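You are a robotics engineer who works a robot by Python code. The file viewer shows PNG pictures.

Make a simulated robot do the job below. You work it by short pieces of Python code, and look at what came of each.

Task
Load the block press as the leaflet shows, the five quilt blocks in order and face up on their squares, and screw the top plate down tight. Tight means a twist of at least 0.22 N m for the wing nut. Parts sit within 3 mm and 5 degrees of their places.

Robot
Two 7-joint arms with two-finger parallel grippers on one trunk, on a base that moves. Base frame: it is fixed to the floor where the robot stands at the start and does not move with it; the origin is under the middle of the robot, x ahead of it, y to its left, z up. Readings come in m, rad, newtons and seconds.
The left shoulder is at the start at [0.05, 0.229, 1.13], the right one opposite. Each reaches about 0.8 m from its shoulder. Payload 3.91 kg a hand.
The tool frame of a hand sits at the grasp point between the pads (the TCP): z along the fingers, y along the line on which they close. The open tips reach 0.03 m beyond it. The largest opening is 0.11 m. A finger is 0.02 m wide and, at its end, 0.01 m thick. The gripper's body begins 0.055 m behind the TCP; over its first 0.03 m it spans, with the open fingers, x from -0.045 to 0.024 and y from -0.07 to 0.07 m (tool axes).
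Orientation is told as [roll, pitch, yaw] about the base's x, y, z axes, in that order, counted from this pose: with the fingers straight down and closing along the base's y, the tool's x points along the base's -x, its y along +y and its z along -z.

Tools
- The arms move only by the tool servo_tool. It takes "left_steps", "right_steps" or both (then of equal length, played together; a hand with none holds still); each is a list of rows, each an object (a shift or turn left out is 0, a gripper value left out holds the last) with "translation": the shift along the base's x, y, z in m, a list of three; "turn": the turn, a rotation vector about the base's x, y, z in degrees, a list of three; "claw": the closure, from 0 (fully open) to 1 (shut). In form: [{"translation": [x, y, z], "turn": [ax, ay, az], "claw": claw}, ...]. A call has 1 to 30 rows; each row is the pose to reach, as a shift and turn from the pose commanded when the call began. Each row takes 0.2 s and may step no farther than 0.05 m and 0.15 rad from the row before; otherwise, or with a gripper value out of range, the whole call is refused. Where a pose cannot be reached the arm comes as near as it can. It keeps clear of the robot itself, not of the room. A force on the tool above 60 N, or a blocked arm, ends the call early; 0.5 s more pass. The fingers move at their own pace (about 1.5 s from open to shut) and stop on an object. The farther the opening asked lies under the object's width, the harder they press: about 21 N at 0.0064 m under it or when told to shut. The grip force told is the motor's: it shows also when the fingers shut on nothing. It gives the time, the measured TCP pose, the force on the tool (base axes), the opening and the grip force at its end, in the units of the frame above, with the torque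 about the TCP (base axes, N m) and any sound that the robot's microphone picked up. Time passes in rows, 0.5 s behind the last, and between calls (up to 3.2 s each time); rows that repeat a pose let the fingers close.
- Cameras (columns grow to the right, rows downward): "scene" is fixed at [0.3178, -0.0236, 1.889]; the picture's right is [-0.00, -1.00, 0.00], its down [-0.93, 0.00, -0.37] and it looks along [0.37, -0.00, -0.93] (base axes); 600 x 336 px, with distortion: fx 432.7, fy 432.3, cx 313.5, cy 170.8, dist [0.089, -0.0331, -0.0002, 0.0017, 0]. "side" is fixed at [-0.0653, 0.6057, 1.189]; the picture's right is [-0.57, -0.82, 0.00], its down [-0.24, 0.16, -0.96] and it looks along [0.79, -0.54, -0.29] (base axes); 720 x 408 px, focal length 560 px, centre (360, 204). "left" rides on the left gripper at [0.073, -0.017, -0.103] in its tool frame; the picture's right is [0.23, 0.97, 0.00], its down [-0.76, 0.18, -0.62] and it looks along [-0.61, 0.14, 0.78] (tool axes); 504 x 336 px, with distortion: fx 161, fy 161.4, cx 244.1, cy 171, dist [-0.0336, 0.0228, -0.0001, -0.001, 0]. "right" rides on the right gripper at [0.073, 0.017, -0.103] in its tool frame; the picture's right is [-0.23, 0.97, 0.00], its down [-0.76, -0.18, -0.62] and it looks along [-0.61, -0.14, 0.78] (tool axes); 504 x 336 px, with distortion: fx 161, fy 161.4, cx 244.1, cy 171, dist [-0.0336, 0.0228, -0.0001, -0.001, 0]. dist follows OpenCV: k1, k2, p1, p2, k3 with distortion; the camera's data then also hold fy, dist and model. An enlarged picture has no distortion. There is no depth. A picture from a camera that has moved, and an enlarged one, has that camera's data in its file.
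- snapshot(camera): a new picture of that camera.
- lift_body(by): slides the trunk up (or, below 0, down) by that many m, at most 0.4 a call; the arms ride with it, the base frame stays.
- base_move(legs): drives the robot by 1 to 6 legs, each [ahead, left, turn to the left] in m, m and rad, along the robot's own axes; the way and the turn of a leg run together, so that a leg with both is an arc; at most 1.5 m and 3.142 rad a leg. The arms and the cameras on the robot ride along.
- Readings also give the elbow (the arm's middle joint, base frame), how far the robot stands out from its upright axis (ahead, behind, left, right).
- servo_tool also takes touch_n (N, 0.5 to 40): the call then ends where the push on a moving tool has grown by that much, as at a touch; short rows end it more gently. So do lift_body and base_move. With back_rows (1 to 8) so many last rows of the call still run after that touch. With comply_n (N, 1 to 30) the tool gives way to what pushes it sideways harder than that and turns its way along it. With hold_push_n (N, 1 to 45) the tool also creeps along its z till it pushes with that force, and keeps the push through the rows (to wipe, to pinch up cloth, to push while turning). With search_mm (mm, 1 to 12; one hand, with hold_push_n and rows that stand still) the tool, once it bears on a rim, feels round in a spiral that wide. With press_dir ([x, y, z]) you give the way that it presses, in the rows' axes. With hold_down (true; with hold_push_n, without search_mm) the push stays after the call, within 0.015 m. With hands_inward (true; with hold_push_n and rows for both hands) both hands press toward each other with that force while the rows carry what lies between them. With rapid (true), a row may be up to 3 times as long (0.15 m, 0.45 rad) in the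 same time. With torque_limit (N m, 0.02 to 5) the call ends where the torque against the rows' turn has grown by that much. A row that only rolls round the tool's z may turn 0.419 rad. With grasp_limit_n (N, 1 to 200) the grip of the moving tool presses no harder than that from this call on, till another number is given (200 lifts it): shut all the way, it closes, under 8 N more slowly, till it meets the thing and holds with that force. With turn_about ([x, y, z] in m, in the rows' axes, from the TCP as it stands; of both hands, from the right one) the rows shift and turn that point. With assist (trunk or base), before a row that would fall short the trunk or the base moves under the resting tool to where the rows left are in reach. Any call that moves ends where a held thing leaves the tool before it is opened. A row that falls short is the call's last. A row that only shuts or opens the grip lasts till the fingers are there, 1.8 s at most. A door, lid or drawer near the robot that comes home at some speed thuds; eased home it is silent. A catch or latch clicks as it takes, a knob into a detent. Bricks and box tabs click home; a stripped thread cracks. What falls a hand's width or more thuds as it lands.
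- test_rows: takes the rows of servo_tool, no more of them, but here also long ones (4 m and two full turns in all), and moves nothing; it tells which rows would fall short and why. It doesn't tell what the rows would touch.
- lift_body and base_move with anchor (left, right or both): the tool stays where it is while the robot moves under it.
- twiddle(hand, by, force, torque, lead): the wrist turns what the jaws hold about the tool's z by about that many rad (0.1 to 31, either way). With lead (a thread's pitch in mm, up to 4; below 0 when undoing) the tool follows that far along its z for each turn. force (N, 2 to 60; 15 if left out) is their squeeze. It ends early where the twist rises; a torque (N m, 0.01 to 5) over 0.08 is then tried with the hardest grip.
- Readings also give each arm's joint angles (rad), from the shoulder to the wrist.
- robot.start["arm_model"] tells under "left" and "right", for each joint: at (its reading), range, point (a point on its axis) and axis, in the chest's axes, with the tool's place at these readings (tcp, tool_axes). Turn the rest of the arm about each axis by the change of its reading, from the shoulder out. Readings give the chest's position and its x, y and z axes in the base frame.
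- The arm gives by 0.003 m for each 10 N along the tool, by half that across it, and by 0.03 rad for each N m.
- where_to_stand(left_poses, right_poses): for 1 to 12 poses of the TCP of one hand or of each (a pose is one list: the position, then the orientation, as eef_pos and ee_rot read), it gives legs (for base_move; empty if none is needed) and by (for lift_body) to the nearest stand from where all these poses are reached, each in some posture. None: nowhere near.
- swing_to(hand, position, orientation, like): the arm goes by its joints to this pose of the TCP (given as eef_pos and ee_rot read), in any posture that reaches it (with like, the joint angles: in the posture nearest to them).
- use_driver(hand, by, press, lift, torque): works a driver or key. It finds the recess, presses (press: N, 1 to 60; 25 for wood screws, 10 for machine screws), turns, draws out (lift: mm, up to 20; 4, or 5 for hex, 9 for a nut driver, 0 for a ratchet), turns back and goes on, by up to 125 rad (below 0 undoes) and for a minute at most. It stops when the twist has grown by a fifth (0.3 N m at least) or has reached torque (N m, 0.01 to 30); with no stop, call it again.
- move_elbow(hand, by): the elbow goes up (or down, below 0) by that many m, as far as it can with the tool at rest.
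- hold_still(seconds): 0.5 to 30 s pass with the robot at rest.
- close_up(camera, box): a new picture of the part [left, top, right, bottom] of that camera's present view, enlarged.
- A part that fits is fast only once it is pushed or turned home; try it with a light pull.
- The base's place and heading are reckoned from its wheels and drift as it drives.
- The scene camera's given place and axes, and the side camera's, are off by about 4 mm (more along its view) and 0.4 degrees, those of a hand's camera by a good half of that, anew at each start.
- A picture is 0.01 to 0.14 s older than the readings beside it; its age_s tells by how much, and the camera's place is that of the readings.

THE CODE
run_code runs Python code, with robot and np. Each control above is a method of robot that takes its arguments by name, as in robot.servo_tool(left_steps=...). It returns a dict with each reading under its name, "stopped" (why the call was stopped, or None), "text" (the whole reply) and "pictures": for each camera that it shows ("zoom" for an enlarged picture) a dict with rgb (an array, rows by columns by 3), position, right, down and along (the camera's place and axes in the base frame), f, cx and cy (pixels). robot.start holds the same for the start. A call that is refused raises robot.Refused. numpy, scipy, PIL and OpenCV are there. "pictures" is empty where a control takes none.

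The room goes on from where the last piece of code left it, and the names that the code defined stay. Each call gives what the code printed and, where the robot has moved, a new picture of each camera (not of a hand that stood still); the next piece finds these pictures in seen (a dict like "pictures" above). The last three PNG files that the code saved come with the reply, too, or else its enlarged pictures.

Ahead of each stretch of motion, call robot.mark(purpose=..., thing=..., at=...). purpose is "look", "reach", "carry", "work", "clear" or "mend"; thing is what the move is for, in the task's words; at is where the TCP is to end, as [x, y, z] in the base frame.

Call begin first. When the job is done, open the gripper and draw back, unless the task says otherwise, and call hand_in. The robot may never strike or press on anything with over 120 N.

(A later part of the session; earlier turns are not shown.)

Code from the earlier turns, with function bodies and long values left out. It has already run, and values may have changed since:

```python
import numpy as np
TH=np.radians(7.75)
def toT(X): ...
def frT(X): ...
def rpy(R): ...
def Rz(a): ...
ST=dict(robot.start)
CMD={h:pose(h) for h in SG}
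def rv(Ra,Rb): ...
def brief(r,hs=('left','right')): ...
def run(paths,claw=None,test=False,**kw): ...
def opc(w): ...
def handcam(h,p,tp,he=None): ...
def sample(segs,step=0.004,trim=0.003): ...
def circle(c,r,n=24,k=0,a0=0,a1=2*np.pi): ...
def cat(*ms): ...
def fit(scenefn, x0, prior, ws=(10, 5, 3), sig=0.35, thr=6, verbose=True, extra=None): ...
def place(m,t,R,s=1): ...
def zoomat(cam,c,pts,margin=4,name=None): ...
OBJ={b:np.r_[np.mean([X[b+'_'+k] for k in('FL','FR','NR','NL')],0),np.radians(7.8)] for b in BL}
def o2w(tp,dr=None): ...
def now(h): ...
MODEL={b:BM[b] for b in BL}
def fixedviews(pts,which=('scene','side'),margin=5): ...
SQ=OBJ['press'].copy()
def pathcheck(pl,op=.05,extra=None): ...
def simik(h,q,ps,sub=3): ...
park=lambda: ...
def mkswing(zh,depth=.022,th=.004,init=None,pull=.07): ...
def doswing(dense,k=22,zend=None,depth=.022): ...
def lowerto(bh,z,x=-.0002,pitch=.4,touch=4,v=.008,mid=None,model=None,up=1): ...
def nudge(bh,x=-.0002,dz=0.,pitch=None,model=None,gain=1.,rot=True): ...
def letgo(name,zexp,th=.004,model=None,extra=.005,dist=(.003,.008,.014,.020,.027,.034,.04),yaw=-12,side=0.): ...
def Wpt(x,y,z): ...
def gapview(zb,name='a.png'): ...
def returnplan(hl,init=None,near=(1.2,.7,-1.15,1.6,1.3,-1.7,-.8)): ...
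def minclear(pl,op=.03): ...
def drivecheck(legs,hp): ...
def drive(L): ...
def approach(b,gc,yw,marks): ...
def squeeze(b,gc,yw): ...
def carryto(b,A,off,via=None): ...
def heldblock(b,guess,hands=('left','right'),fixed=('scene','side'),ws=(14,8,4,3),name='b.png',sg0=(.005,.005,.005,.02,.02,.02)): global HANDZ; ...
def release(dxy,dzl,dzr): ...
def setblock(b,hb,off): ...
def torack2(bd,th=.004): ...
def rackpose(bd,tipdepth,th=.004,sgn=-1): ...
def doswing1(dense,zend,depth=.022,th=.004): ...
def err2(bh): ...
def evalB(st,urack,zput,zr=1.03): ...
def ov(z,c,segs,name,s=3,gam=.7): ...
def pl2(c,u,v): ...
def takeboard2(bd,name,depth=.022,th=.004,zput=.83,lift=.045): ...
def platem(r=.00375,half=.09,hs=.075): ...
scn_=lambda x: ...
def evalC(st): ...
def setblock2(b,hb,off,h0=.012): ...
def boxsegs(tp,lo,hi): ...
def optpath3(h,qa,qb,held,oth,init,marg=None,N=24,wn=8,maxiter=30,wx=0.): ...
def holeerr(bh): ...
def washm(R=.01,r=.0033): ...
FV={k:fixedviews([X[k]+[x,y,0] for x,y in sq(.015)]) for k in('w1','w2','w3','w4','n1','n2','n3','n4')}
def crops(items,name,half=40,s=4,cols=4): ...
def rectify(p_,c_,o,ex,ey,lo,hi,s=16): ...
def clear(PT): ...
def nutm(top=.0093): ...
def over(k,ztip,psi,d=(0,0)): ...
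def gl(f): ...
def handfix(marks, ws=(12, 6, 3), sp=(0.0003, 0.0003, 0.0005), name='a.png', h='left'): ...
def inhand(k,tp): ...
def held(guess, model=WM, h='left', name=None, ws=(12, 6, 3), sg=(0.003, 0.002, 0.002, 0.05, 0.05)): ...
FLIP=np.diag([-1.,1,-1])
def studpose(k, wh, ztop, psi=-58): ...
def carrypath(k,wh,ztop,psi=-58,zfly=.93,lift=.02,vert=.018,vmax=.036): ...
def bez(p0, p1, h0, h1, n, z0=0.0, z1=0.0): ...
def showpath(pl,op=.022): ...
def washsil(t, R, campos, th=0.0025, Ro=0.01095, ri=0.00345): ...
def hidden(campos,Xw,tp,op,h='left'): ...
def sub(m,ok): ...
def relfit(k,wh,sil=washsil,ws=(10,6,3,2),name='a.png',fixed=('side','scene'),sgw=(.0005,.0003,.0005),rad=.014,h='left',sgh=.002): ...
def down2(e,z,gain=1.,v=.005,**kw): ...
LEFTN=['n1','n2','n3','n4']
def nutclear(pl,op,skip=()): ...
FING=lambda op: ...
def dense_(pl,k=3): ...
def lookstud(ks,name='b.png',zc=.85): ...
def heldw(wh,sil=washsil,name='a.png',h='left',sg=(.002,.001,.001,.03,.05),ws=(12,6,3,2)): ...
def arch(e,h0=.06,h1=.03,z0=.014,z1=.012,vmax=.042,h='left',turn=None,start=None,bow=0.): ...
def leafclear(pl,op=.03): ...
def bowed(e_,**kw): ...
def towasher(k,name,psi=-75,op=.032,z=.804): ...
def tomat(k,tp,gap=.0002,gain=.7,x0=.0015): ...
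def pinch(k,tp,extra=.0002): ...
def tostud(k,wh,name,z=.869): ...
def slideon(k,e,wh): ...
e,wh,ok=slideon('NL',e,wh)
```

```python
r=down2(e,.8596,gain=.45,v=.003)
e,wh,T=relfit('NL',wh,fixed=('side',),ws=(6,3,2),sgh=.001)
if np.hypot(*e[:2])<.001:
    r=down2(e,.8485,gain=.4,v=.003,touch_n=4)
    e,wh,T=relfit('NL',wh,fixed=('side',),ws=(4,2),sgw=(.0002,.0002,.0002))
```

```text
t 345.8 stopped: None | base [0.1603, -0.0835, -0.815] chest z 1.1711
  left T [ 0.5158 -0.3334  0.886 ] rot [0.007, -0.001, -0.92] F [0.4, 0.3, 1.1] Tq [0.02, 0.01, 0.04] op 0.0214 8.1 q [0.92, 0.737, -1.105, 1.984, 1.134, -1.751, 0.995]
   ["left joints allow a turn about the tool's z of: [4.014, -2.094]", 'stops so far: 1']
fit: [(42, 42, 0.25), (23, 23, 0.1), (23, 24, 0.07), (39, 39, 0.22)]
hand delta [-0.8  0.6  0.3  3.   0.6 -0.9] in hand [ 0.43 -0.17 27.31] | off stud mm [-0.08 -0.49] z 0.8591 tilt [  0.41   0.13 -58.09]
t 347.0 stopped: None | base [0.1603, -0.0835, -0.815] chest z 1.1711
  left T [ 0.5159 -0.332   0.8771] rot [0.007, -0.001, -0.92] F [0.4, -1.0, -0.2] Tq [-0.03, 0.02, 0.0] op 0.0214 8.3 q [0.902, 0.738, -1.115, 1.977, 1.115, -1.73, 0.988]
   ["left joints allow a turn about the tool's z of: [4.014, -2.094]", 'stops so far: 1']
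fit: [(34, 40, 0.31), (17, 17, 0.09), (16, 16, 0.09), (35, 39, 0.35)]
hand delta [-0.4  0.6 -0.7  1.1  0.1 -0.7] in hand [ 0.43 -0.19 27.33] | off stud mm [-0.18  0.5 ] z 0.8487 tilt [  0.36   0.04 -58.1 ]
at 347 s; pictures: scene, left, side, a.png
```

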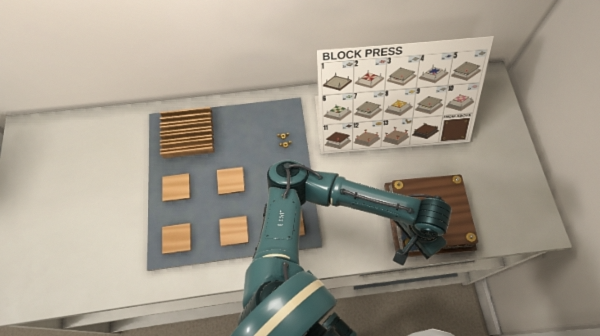

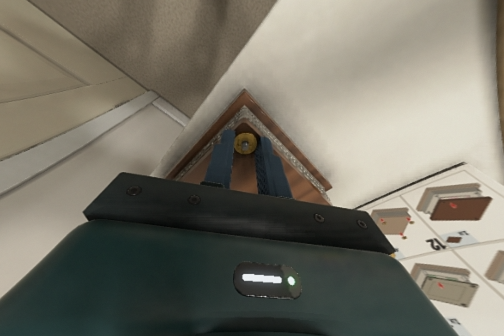

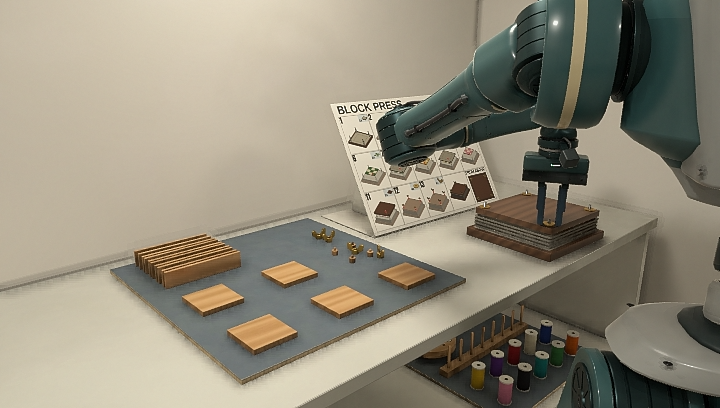

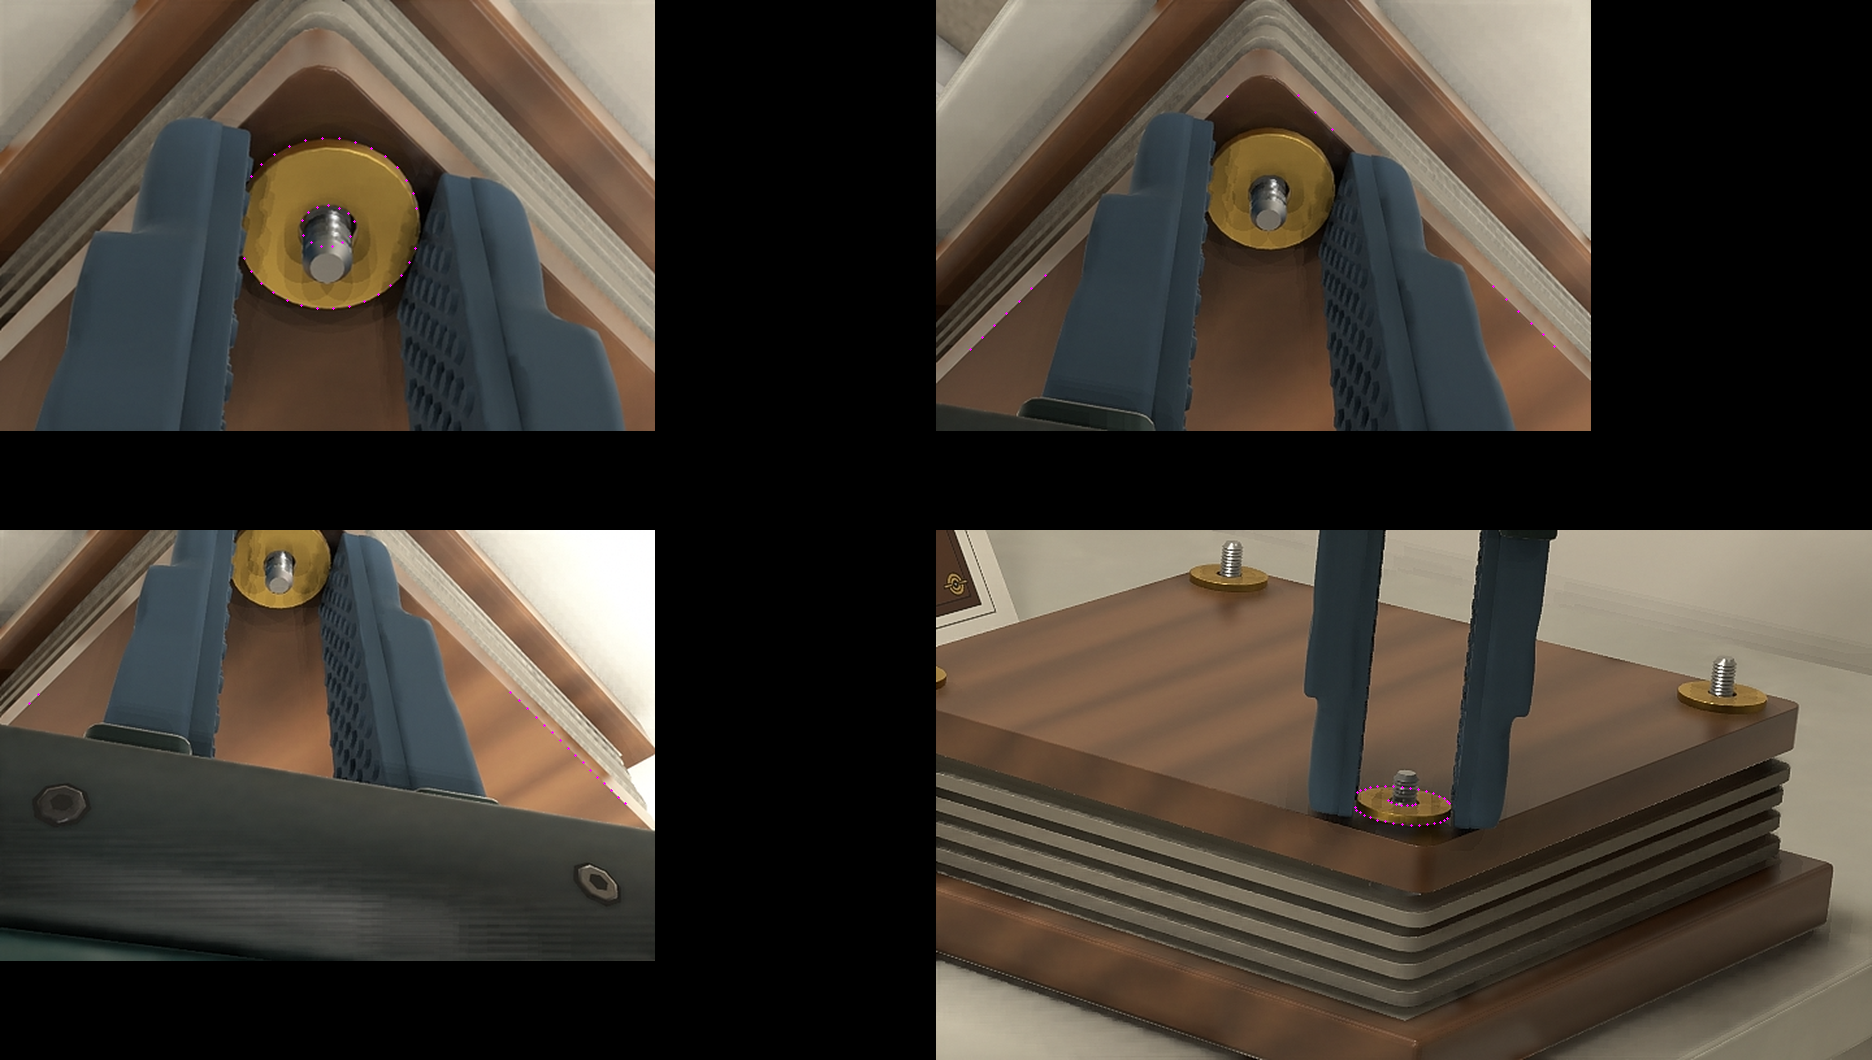

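```python
def nutpsi(k,near=-40): 
    a=np.degrees(OBJ[k][3]-TH);return a+180*np.round((near-a)/180)
def tonut(k,name,op=.009,z=.8125,near=-40,open0=.032,hold=2,z0=.016,turn=None):
    psi=nutpsi(k,near);pl=bowed(over(k,z,psi),h0=.03,h1=.08,z0=z0,z1=.012,turn=turn);pathcheck(pl,.03);assert nutclear(dense_(pl),op,skip=[k])>.004
    n_=len(pl['left']);pl={'left':[CMD['left']]*hold+pl['left']};cl=[opc(open0)]*(hold+4)+[opc(op)]*(n_-4)
    rt=run(pl,test=True);assert 'every row' in rt['text']
    robot.mark(purpose='reach',thing=name,at=list(map(float,over(k,.798,psi)[0])))
    r=run(pl,claw={'left':cl});brief(r,['left']);assert not r['stopped']
print([round(nutpsi(k),1) for k in LEFTN])
PEG={'pA':(.784,-.0679),'pB':(.7341,-.0231),'pC':(.7342,-.0681),'pD':(.7848,-.0233)}
its=[]
for k,(u,v) in PEG.items():
    g0=frT([u,v,.7968]);vs=fixedviews([g0],('side',))+[FV['n3'][0]]
    m=circle([0,0,0],.006,16);sc_=lambda x:[(p_,c_,*place(m,g0+x,np.eye(3))) for p_,c_ in vs]
    x,sd=fit(sc_,np.zeros(3),lambda x:x/np.array([.001,.001,.0005]),ws=(3,2),sig=.5,thr=3);MODEL[k]=m;OBJ[k]=np.r_[g0+x,0];print(k,toT(g0+x));its+=sc_(x)
crops(its,'b.png',30,5,4)
tonut('n4','first wing nut')
lookstud(['NL'],'c.png')
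tp=handfix([['n4'],['pB'],['pC'],['n3']],ws=(14,8,4,3),sp=(.0005,.0005,.0005));print(inhand('n4',tp))
```

```text
[np.float64(-90.8), np.float64(-83.8), np.float64(16.8), np.float64(-23.5)]
fit: [(10, 11, 0.21), (12, 16, 0.55)]
pA [ 0.7849 -0.068   0.797 ]
fit: [(13, 14, 0.32), (14, 16, 0.65)]
pB [ 0.7347 -0.0231  0.797 ]
fit: [(13, 14, 0.17), (15, 16, 0.57)]
pC [ 0.7348 -0.0681  0.797 ]
fit: [(13, 14, 0.28), (2, 4, 1.42)]
pD [ 0.7835 -0.022   0.7976]
left {'rack': 0.199, 'leaf': 0.11, 'table': 0.009, 'studs': 0.0, 'wall': 0.258}
nuts {'n1': 0.1363, 'n2': 0.1092, 'n3': 0.0168}
test: every row is in reach
t 350.7 stopped: None | base [0.1603, -0.0835, -0.815] chest z 1.1711
  left T [ 0.7109 -0.0809  0.8396] rot [-0.003, -0.001, -0.281] F [-0.2, -0.1, 0.8] Tq [0.02, -0.04, 0.01] op 0.0087 0.0 q [0.504, 1.648, -1.038, 1.915, 1.449, -1.045, 0.853]
   ["left joints allow a turn about the tool's z of: [3.84, -2.094]", 'stops so far: 1']
fit: [(11, 11, 0.15), (14, 16, 0.4)]
drift step mm/mrad [-0.   0.1  0.3] hand [array([-0. ,  0.1,  0.8, -0.2, -0.1,  1.2])] base [  0.1526  -0.1048 -54.1358]
hand [ 0.7169 -0.077   0.8412] [ -0.15  -0.01 -23.52]
[-0.0013 -0.0011  0.0444]
at 351 s; pictures: scene, left, side, b.png, c.png, a.png
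```

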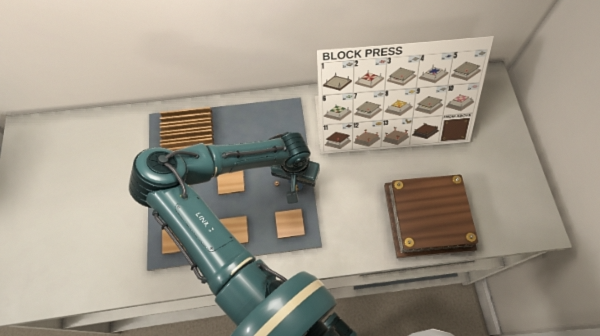

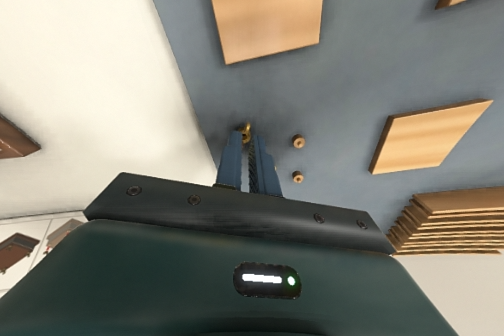

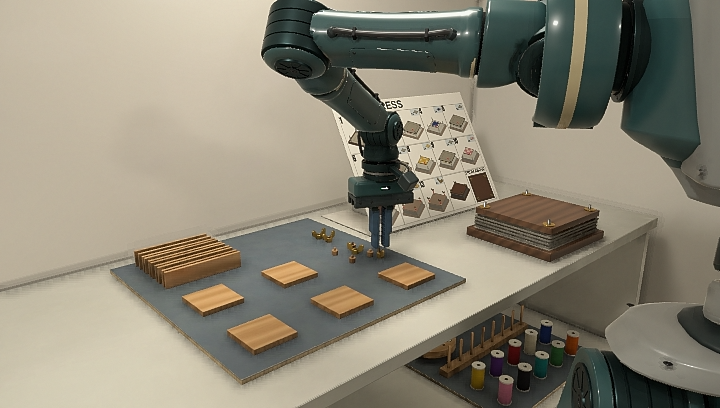

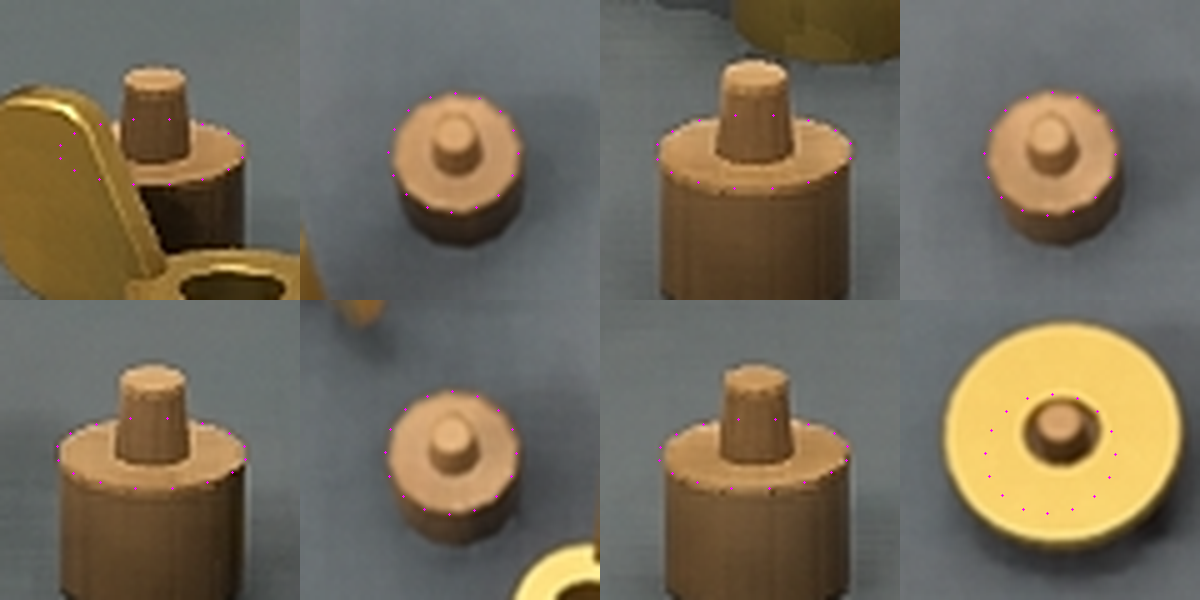

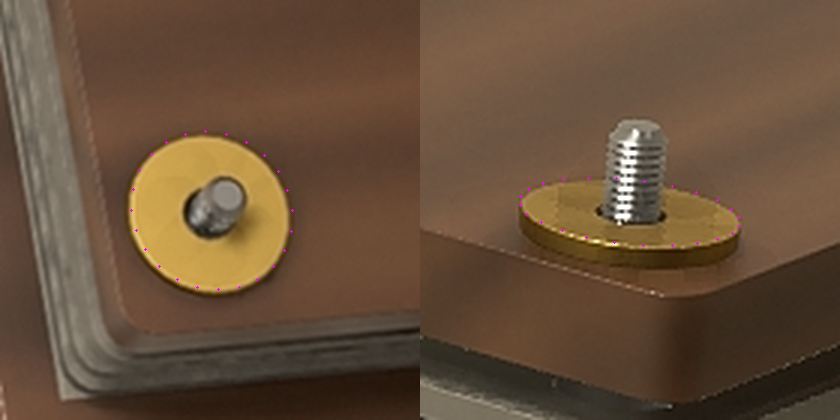

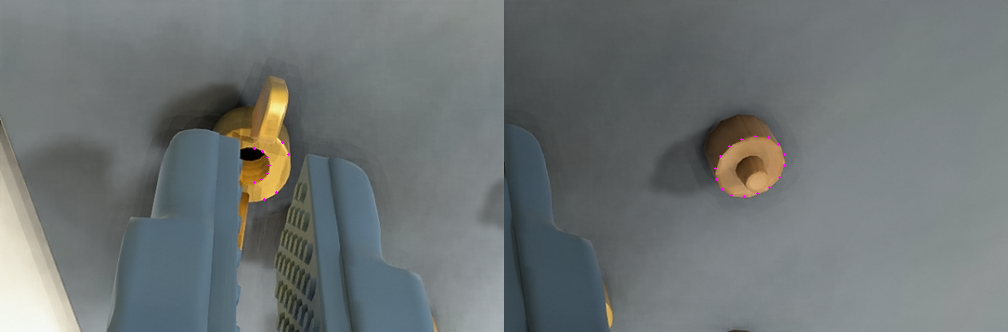

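```python
OBJ['pD']=np.r_[frT([.7849,-.0231,.797]),0]
def downnut(k,tp,gain=.6,zt=.0312):
    d=inhand(k,tp);t,R=CMD['left'];dz=d[2]-zt;lat=gain*(R@np.r_[d[0],d[1],0]);lat[2]=0
    ps=[(t+lat*min(1,3*f)+[0,0,-dz*f],R) for f in(.25,.55,.8,1.)]
    r=run({'left':ps},touch_n=4);brief(r,['left']);return r
r=downnut('n4',tp)
tp=handfix([['n4'],['pB'],['pD']],ws=(8,4,3),sp=(.0001,.0001,.0001));print(inhand('n4',tp))
WING=[(.0053,0),(.0098,.0098),(.0115,.0109),(.015,.0108),(.0168,.0095),(.0172,.0075),(.016,-.0005),(.007,-.0055)]
def nutsegs(t,R): return [[t+R@[s*x,y,z] for x,z in WING] for s in(1,-1) for y in(.0014,-.0014)]+[place(circle([0,0,z],.007,25,0,0,2*np.pi*25/24),t,R)[0] for z in(0,-.009)]
def fingsegs(tp,op): return boxsegs(tp,[-.01,op/2,0],[.01,op/2+.01,.03])+boxsegs(tp,[-.01,-op/2-.01,0],[.01,-op/2,.03])
for p_,c_ in fixedviews([OBJ['n4'][:3]],('side',)): ov(p_,c_,fingsegs(tp,ST['left_opening'])+nutsegs(OBJ['n4'][:3],Rz(OBJ['n4'][3])),'b.png',2)
```

```text
t 351.9 stopped: None | base [0.1602, -0.0835, -0.815] chest z 1.1712
  left T [ 0.7141 -0.0811  0.8287] rot [-0.003, -0.001, -0.281] F [-0.8, -0.2, 0.7] Tq [0.0, -0.01, -0.04] op 0.0087 0.0 q [0.492, 1.62, -1.045, 1.888, 1.429, -1.031, 0.853]
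   ["left joints allow a turn about the tool's z of: [3.84, -2.094]", 'stops so far: 1']
fit: [(8, 8, 0.2), (13, 16, 0.51), (13, 15, 0.37)]
drift step mm/mrad [-0. -0. -0.] hand [array([-0.4, -0.2,  0.6, -0.3,  0.2,  0.3])] base [  0.1525  -0.1048 -54.1358]
hand [ 0.7185 -0.0785  0.8291] [ -0.13   0.   -23.6 ]
[ 0.0008 -0.0005  0.0324]
at 352 s; pictures: scene, left, side, a.png, b.png
```

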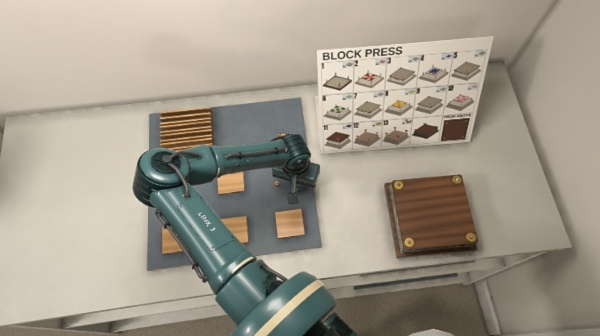

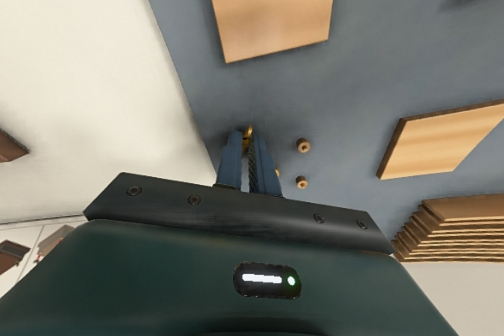

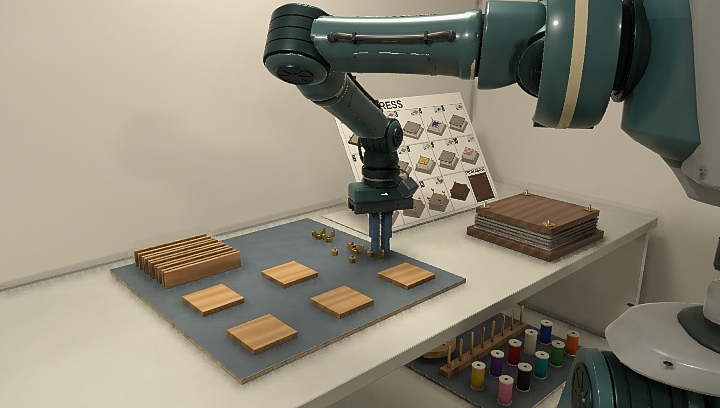

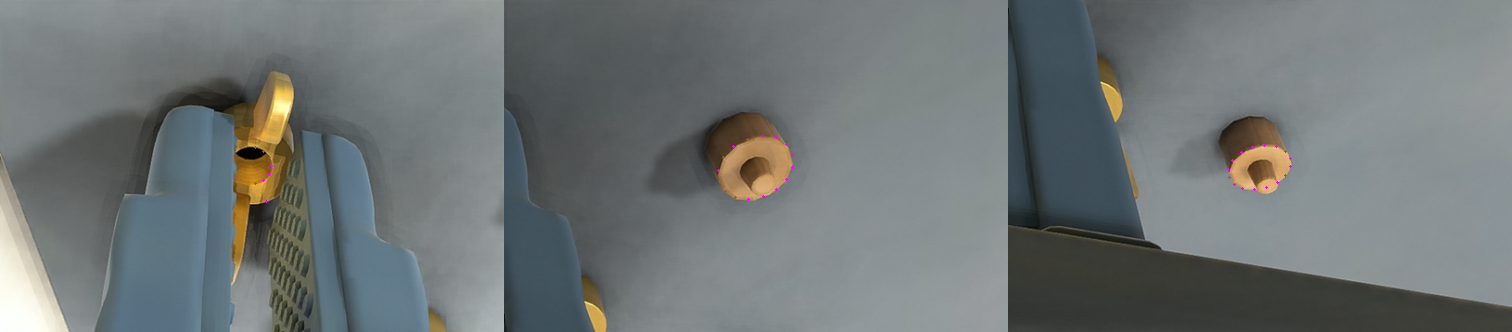

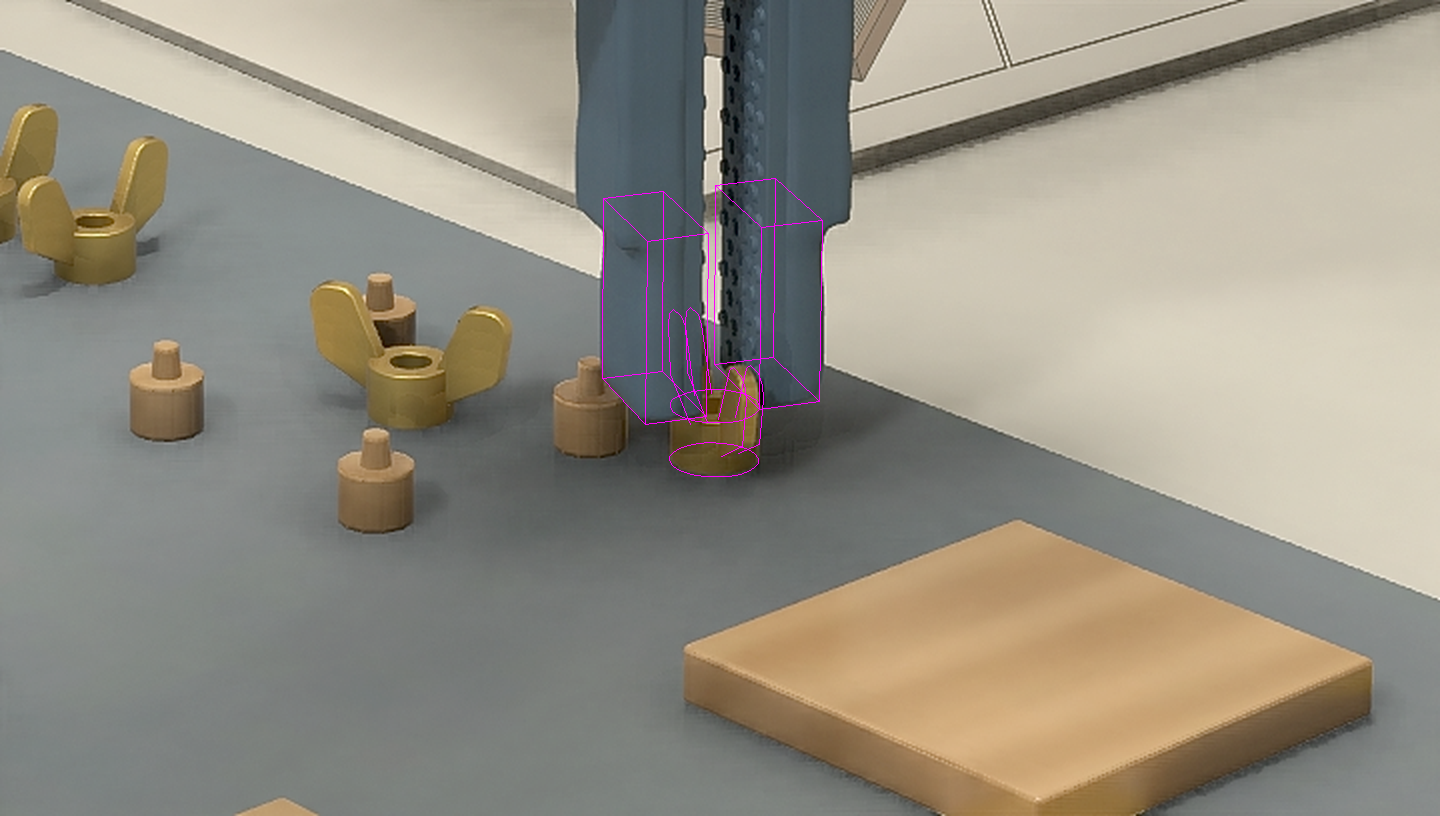

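```python
def gripnut(k,tp,zt=.0312):
    d=inhand(k,tp);t,R=CMD['left'];dz=np.clip(d[2]-zt,0,.003);lat=.5*(R@np.r_[d[0],0,0]);P_=(t+np.r_[lat[:2],-dz],R)
    ps,cl=([P_,P_],[opc(.009),1.0]) if dz>.0006 or abs(d[0])>.0008 else ([CMD['left']],[1.0])
    r=run({'left':ps},claw={'left':cl},grasp_limit_n=14);brief(r,['left']);return r
r=gripnut('n4',tp)
tp=handfix([['pB'],['pD']],ws=(8,4,3),sp=(.0001,.0001,.0001),name=None);print(inhand('n4',tp))
p,_=now('left');cam=handcam('left',p,tp);z=zoomat('left',cam,[OBJ['n4'][:3]],3);ov(z,handcam('left',z,tp),nutsegs(OBJ['n4'][:3],Rz(OBJ['n4'][3])),'a.png',3)
for p_,c_ in fixedviews([OBJ['n4'][:3]],('side',)): ov(p_,c_,fingsegs(tp,ST['left_opening'])+nutsegs(OBJ['n4'][:3],Rz(OBJ['n4'][3])),'b.png',2)
```

```text
t 353.3 stopped: None | base [0.1603, -0.0835, -0.815] chest z 1.1711
  left T [ 0.7137 -0.0828  0.8268] rot [-0.003, -0.001, -0.281] F [-0.1, 0.4, 0.2] Tq [-0.01, 0.01, -0.01] op 0.0023 13.3 q [0.492, 1.616, -1.045, 1.888, 1.428, -1.033, 0.857]
   ["left joints allow a turn about the tool's z of: [3.84, -2.094]", 'stops so far: 1']
fit: [(14, 16, 0.47), (13, 15, 0.38)]
drift step mm/mrad [-0.  0.  0.] hand [array([-0.2,  0.3,  1. ,  0.6, -0.2, -0.6])] base [  0.1525  -0.1048 -54.1356]
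hand [ 0.7183 -0.0791  0.8281] [ -0.1    0.01 -23.63]
[0.0008 0.0002 0.0314]
at 353 s; pictures: scene, left, side, a.png, b.png
```

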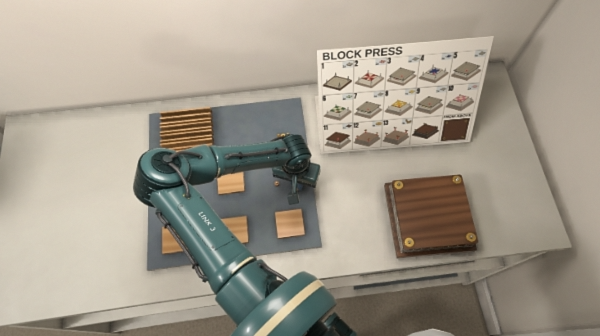

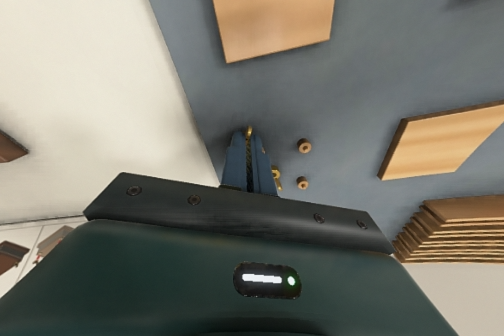

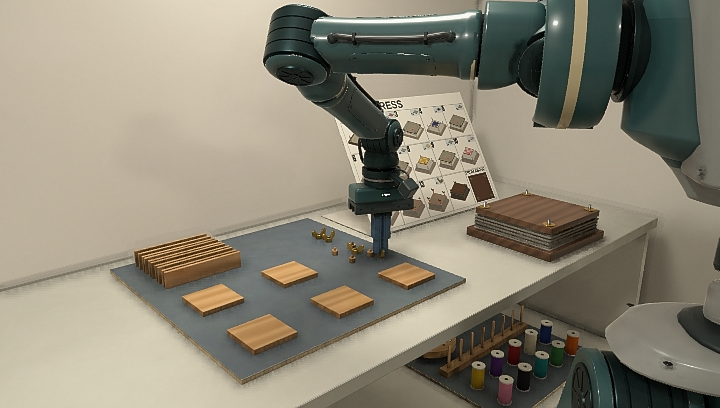

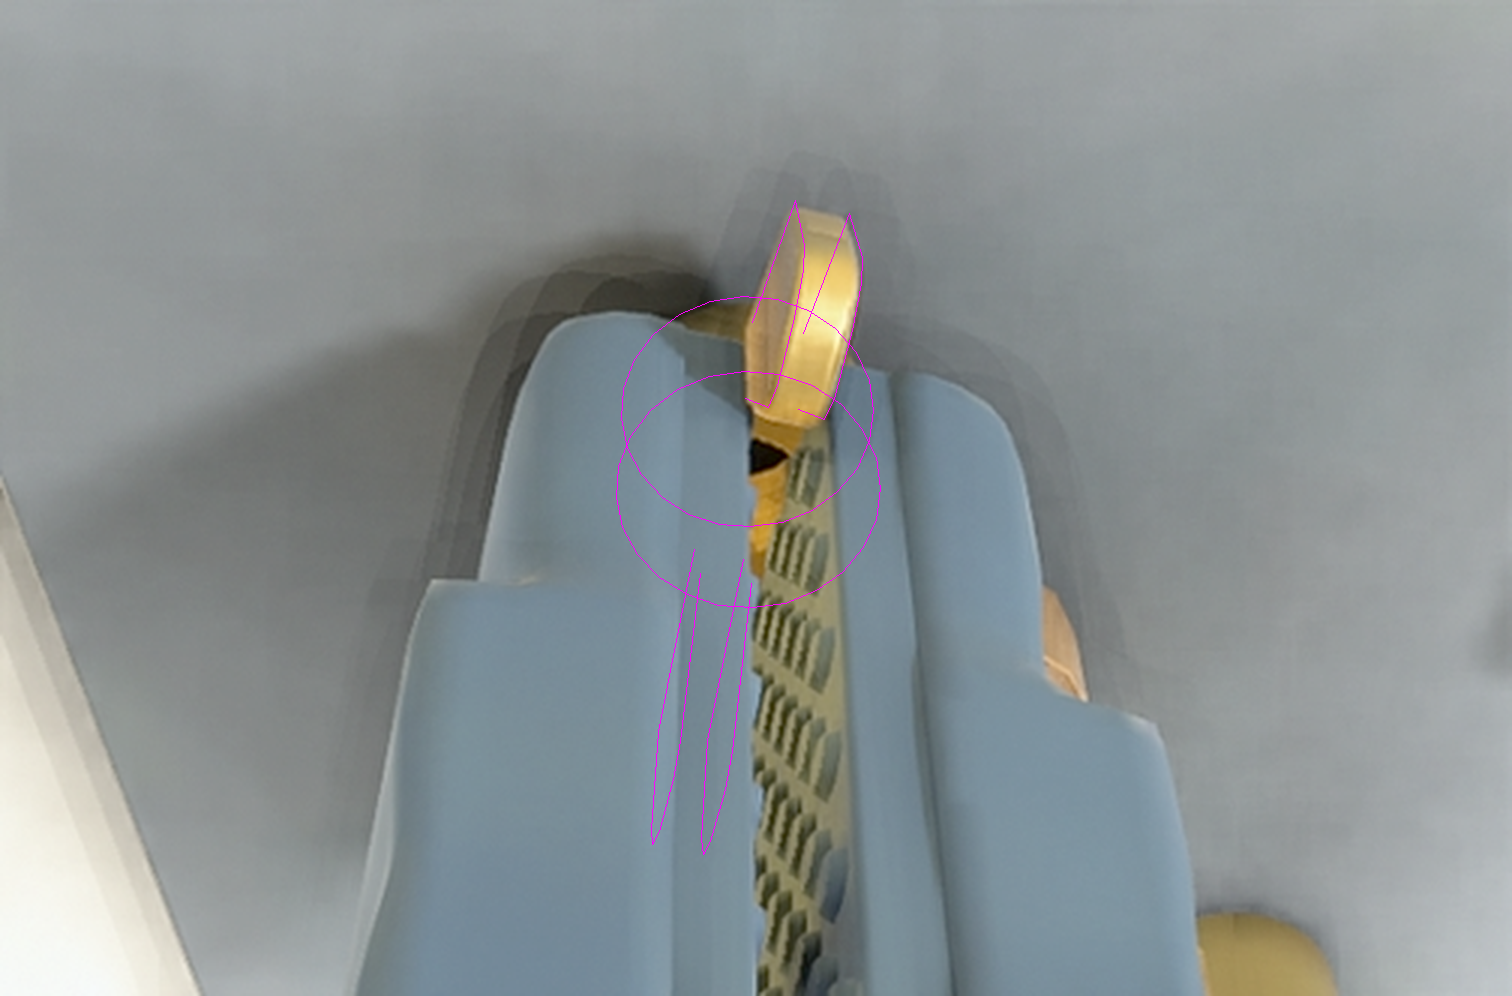

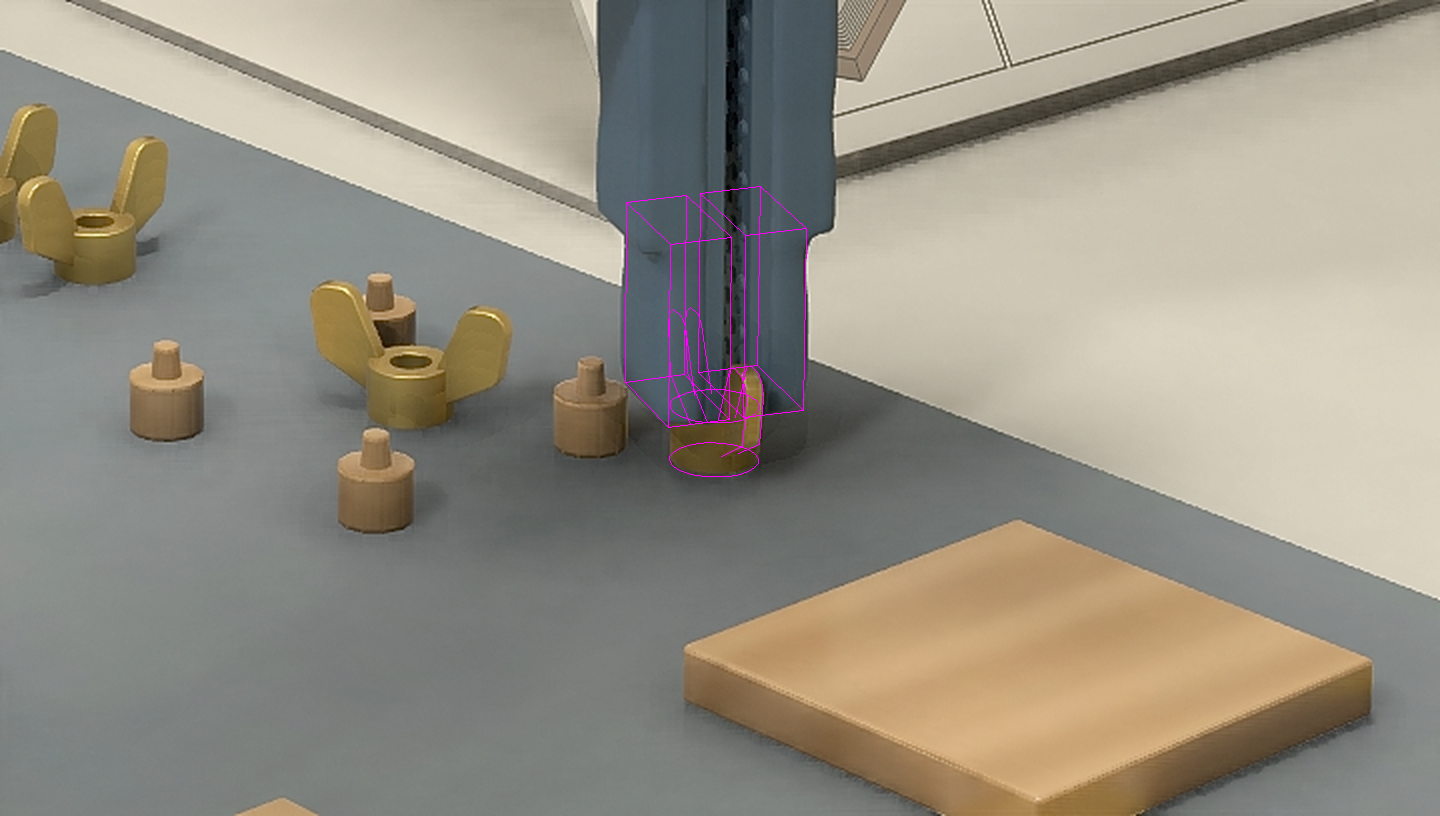

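```python
def nutsil(t,R,campos,Rh=.007,H_=.009):
    d=R.T@(campos-t);a=np.arctan2(d[1],d[0]);el=np.arctan2(d[2],np.hypot(*d[:2]));h_=np.pi/2
    if el>.8:
        if np.linalg.norm(d)>.3: return circle([0,0,-H_],Rh,6,0,a-.8,a+1.1)
        s=np.sign(d[0]);return sample([([s*.0158,-.0012,-.0006],[s*.0158,.0012,-.0006],0),([s*.0112,-.0012,.0109],[s*.0112,.0012,.0109],0)],.0005,.0002)
    m=[circle([0,0,-H_],Rh-.0001,12,0,a-h_+.3,a+h_-.1)]
    for s in(1,-1):
        b=a+s*h_;zt=-.0012 if abs(np.sin(b))>.7 else -.0062
        m.append(sample([([Rh*np.cos(b),Rh*np.sin(b),-H_+.0004],[Rh*np.cos(b),Rh*np.sin(b),zt],0)],.0007,.0001))
    y=.0014*np.sign(d[1])
    if abs(np.sin(a))>.35:
        for s in(1,-1): m.append(sample([([s*.0085,y,-.0047],[s*.0152,y,-.001],0)],.001,.0002))
    return cat(*m)
def j7for(k,psi0,nh,ztop,target=2.8,**kw):
    psi=psi0
    for _ in range(3):
        e_=studpose(k,nh,ztop,psi);a0=rpy(Rz(SQ[3]).T@o2w(CMD['left'])[1])[2]
        w=rv(Rz(np.radians(psi)-a0).T@e_[1],CMD['left'][1]);turn=w+[0,0,np.radians(psi)-a0]
        pl=bowed(e_,turn=turn,**kw);q=simik('left',ST['left_joint angles'],pl['left'],2)[-1];psi+=np.degrees(target-q[6])
    print('psi',round(psi,1),q.round(2));return pl,psi
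def carrynut(k,nh,name,nk,psi0=70):
    LEFTN.remove(nk)
    pl,psi=j7for(k,psi0,nh,.8766,h0=.11,h1=.025,z0=.024);pathcheck(pl,.003);print(len(pl['left']))
    lo={'left':[(p_+[0,0,-.011],R_t) for p_,R_t in dense_(pl)['left'][4:]]};assert nutclear(lo,.003)>.004
    rt=run(pl,test=True);assert 'every row' in rt['text']
    robot.mark(purpose='carry',thing=name,at=list(map(float,studpose(k,nh,.8646,psi)[0])))
    r=run(pl);brief(r,['left']);assert not r['stopped'] and r['left_opening']>.0012
nh=(np.array([.00045,0,.0314]),FLIP)
carrynut('FL',nh,'first wing nut','n4')
e,nh,T=relfit('FL',nh,sil=nutsil,fixed=('side',),ws=(6,4,3,2),sgw=(.0005,.0002,.0005),rad=.018)
```

```text
psi 73.4 [ 0.92  0.8  -0.86  1.62  1.14 -1.78  2.8 ]
left {'rack': 0.195, 'leaf': 0.108, 'table': 0.0, 'studs': 0.022, 'wall': 0.257}
22
nuts {'n1': 0.1361, 'n2': 0.1089, 'n3': 0.0182}
test: every row is in reach
t 358.0 stopped: None | base [0.1603, -0.0835, -0.815] chest z 1.1696
  left T [ 0.6661 -0.3389  0.9075] rot [-0.001, 0.002, 1.378] F [0.1, -0.5, -0.2] Tq [0.0, 0.01, 0.01] op 0.0023 12.5 q [0.942, 0.822, -0.902, 1.623, 1.161, -1.751, 2.815]
   ["left joints allow a turn about the tool's z of: [5.76, -0.175]", 'stops so far: 1']
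fit: [(4, 4, 0.05), (22, 23, 0.19), (55, 55, 0.13), (30, 31, 0.07)]
hand delta [-1.5  0.3  0.4  3.  -1.9 -3.4] in hand [ 0.84 -0.21 30.98] | off stud mm [-1.5 -0.5] z 0.8762 tilt [-0.16  0.01 73.39]
at 358 s; pictures: scene, left, side, a.png
```

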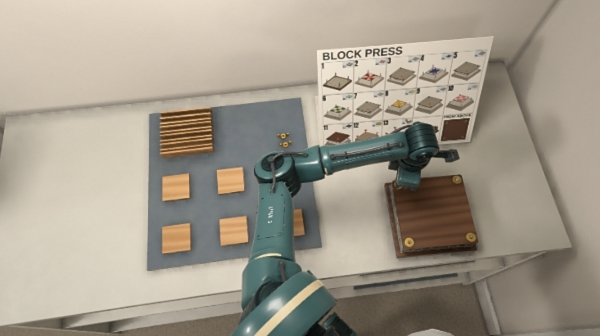

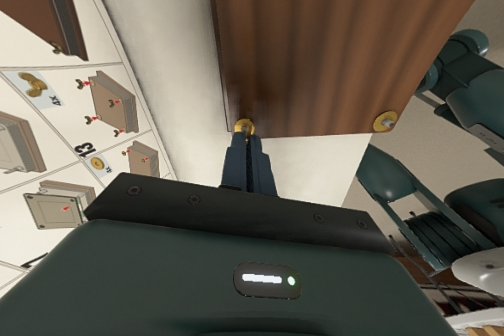

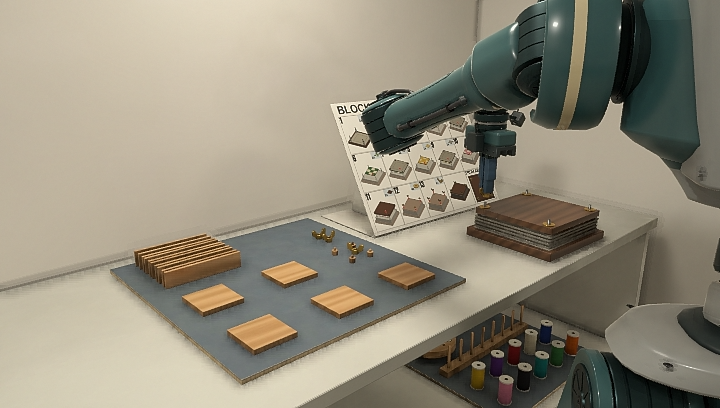

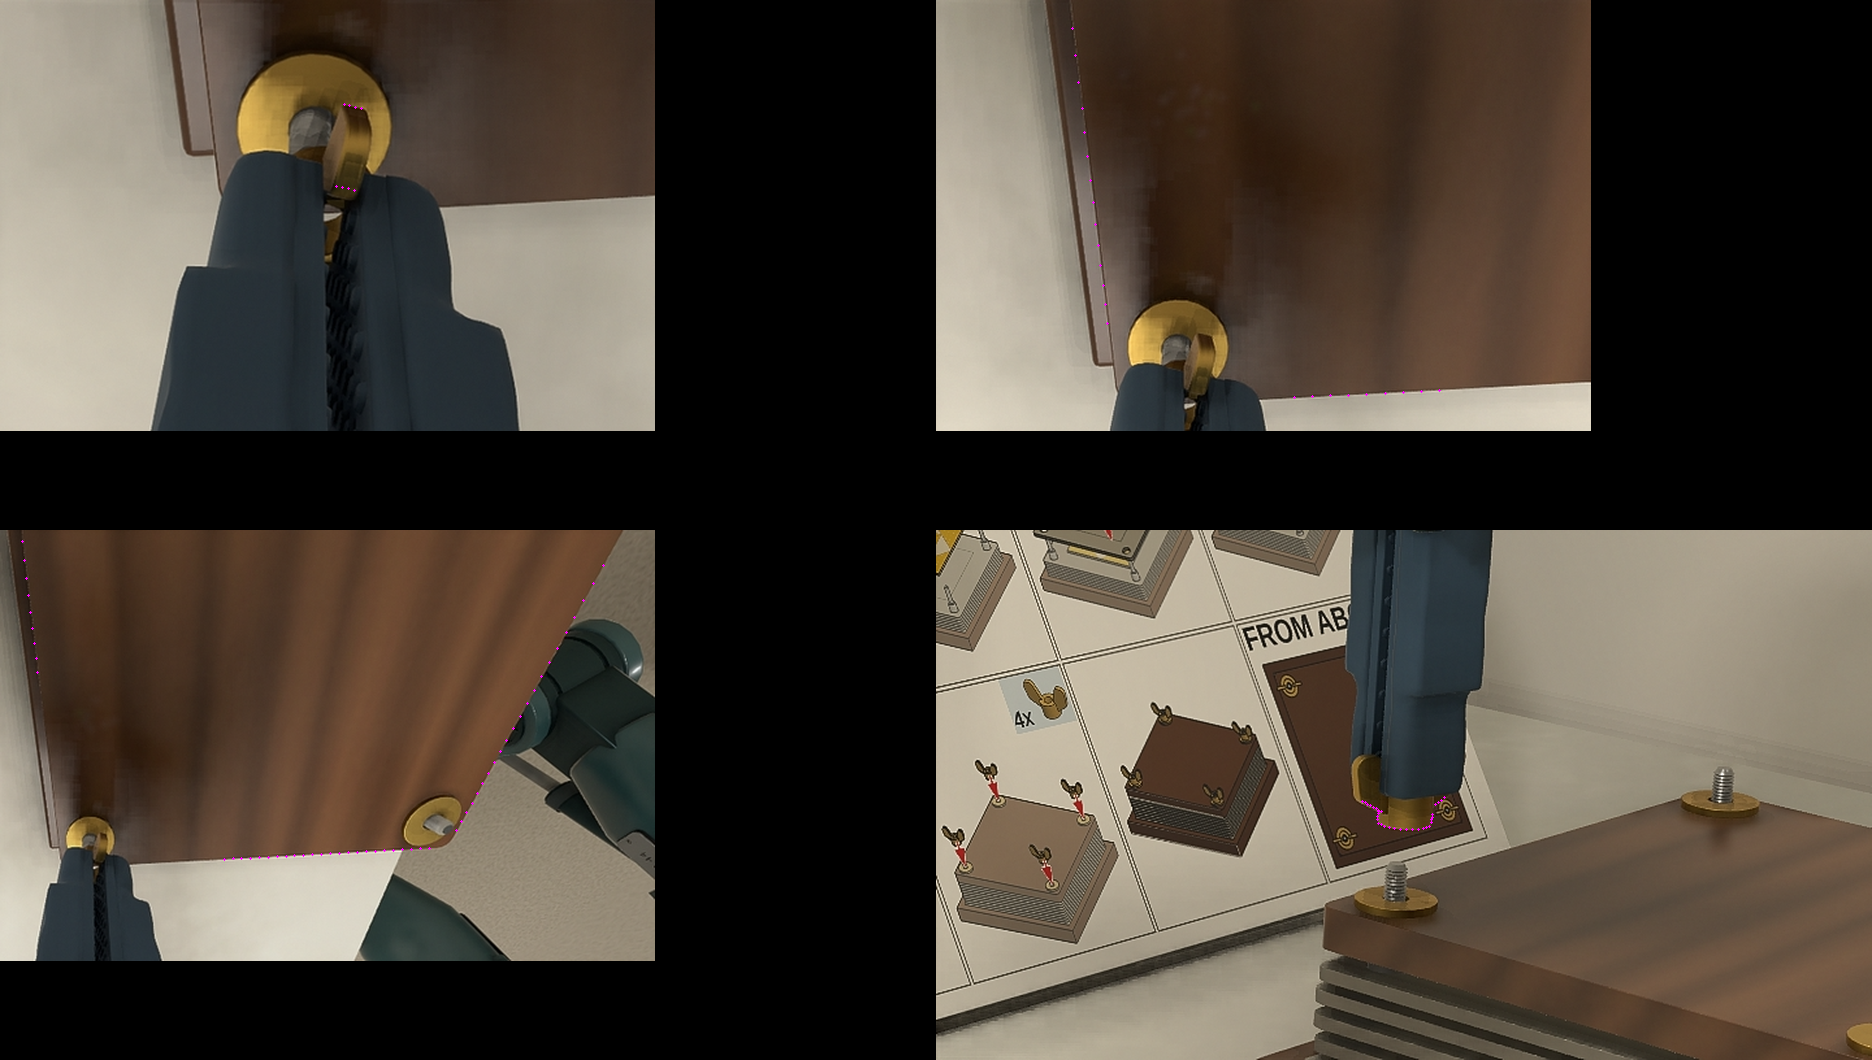

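```python
nfit=lambda k,nh,**kw:relfit(k,nh,sil=nutsil,fixed=('side',),**{**dict(ws=(5,3,2),sgw=(.0004,.0002,.0004),rad=.018,sgh=.0015),**kw})
r=down2(e,.8668,gain=.6,v=.003)
e,nh,T=nfit('FL',nh)
```

```text
t 359.3 stopped: None | base [0.1603, -0.0835, -0.815] chest z 1.1696
  left T [ 0.6664 -0.3382  0.8974] rot [-0.001, 0.002, 1.378] F [0.2, -0.6, -0.8] Tq [-0.01, -0.01, 0.02] op 0.0023 13.2 q [0.927, 0.82, -0.908, 1.611, 1.15, -1.731, 2.806]
   ["left joints allow a turn about the tool's z of: [5.76, -0.175]", 'stops so far: 1']
fit: [(4, 4, 0.14), (23, 24, 0.13), (51, 51, 0.09), (30, 31, 0.17)]
hand delta [-0.5 -0.2 -0.2  1.7 -0.8 -3.2] in hand [ 0.9  -0.34 30.82] | off stud mm [ 0.02 -0.6 ] z 0.8666 tilt [-0.11  0.03 73.37]
at 359 s; pictures: scene, left, side, a.png
```

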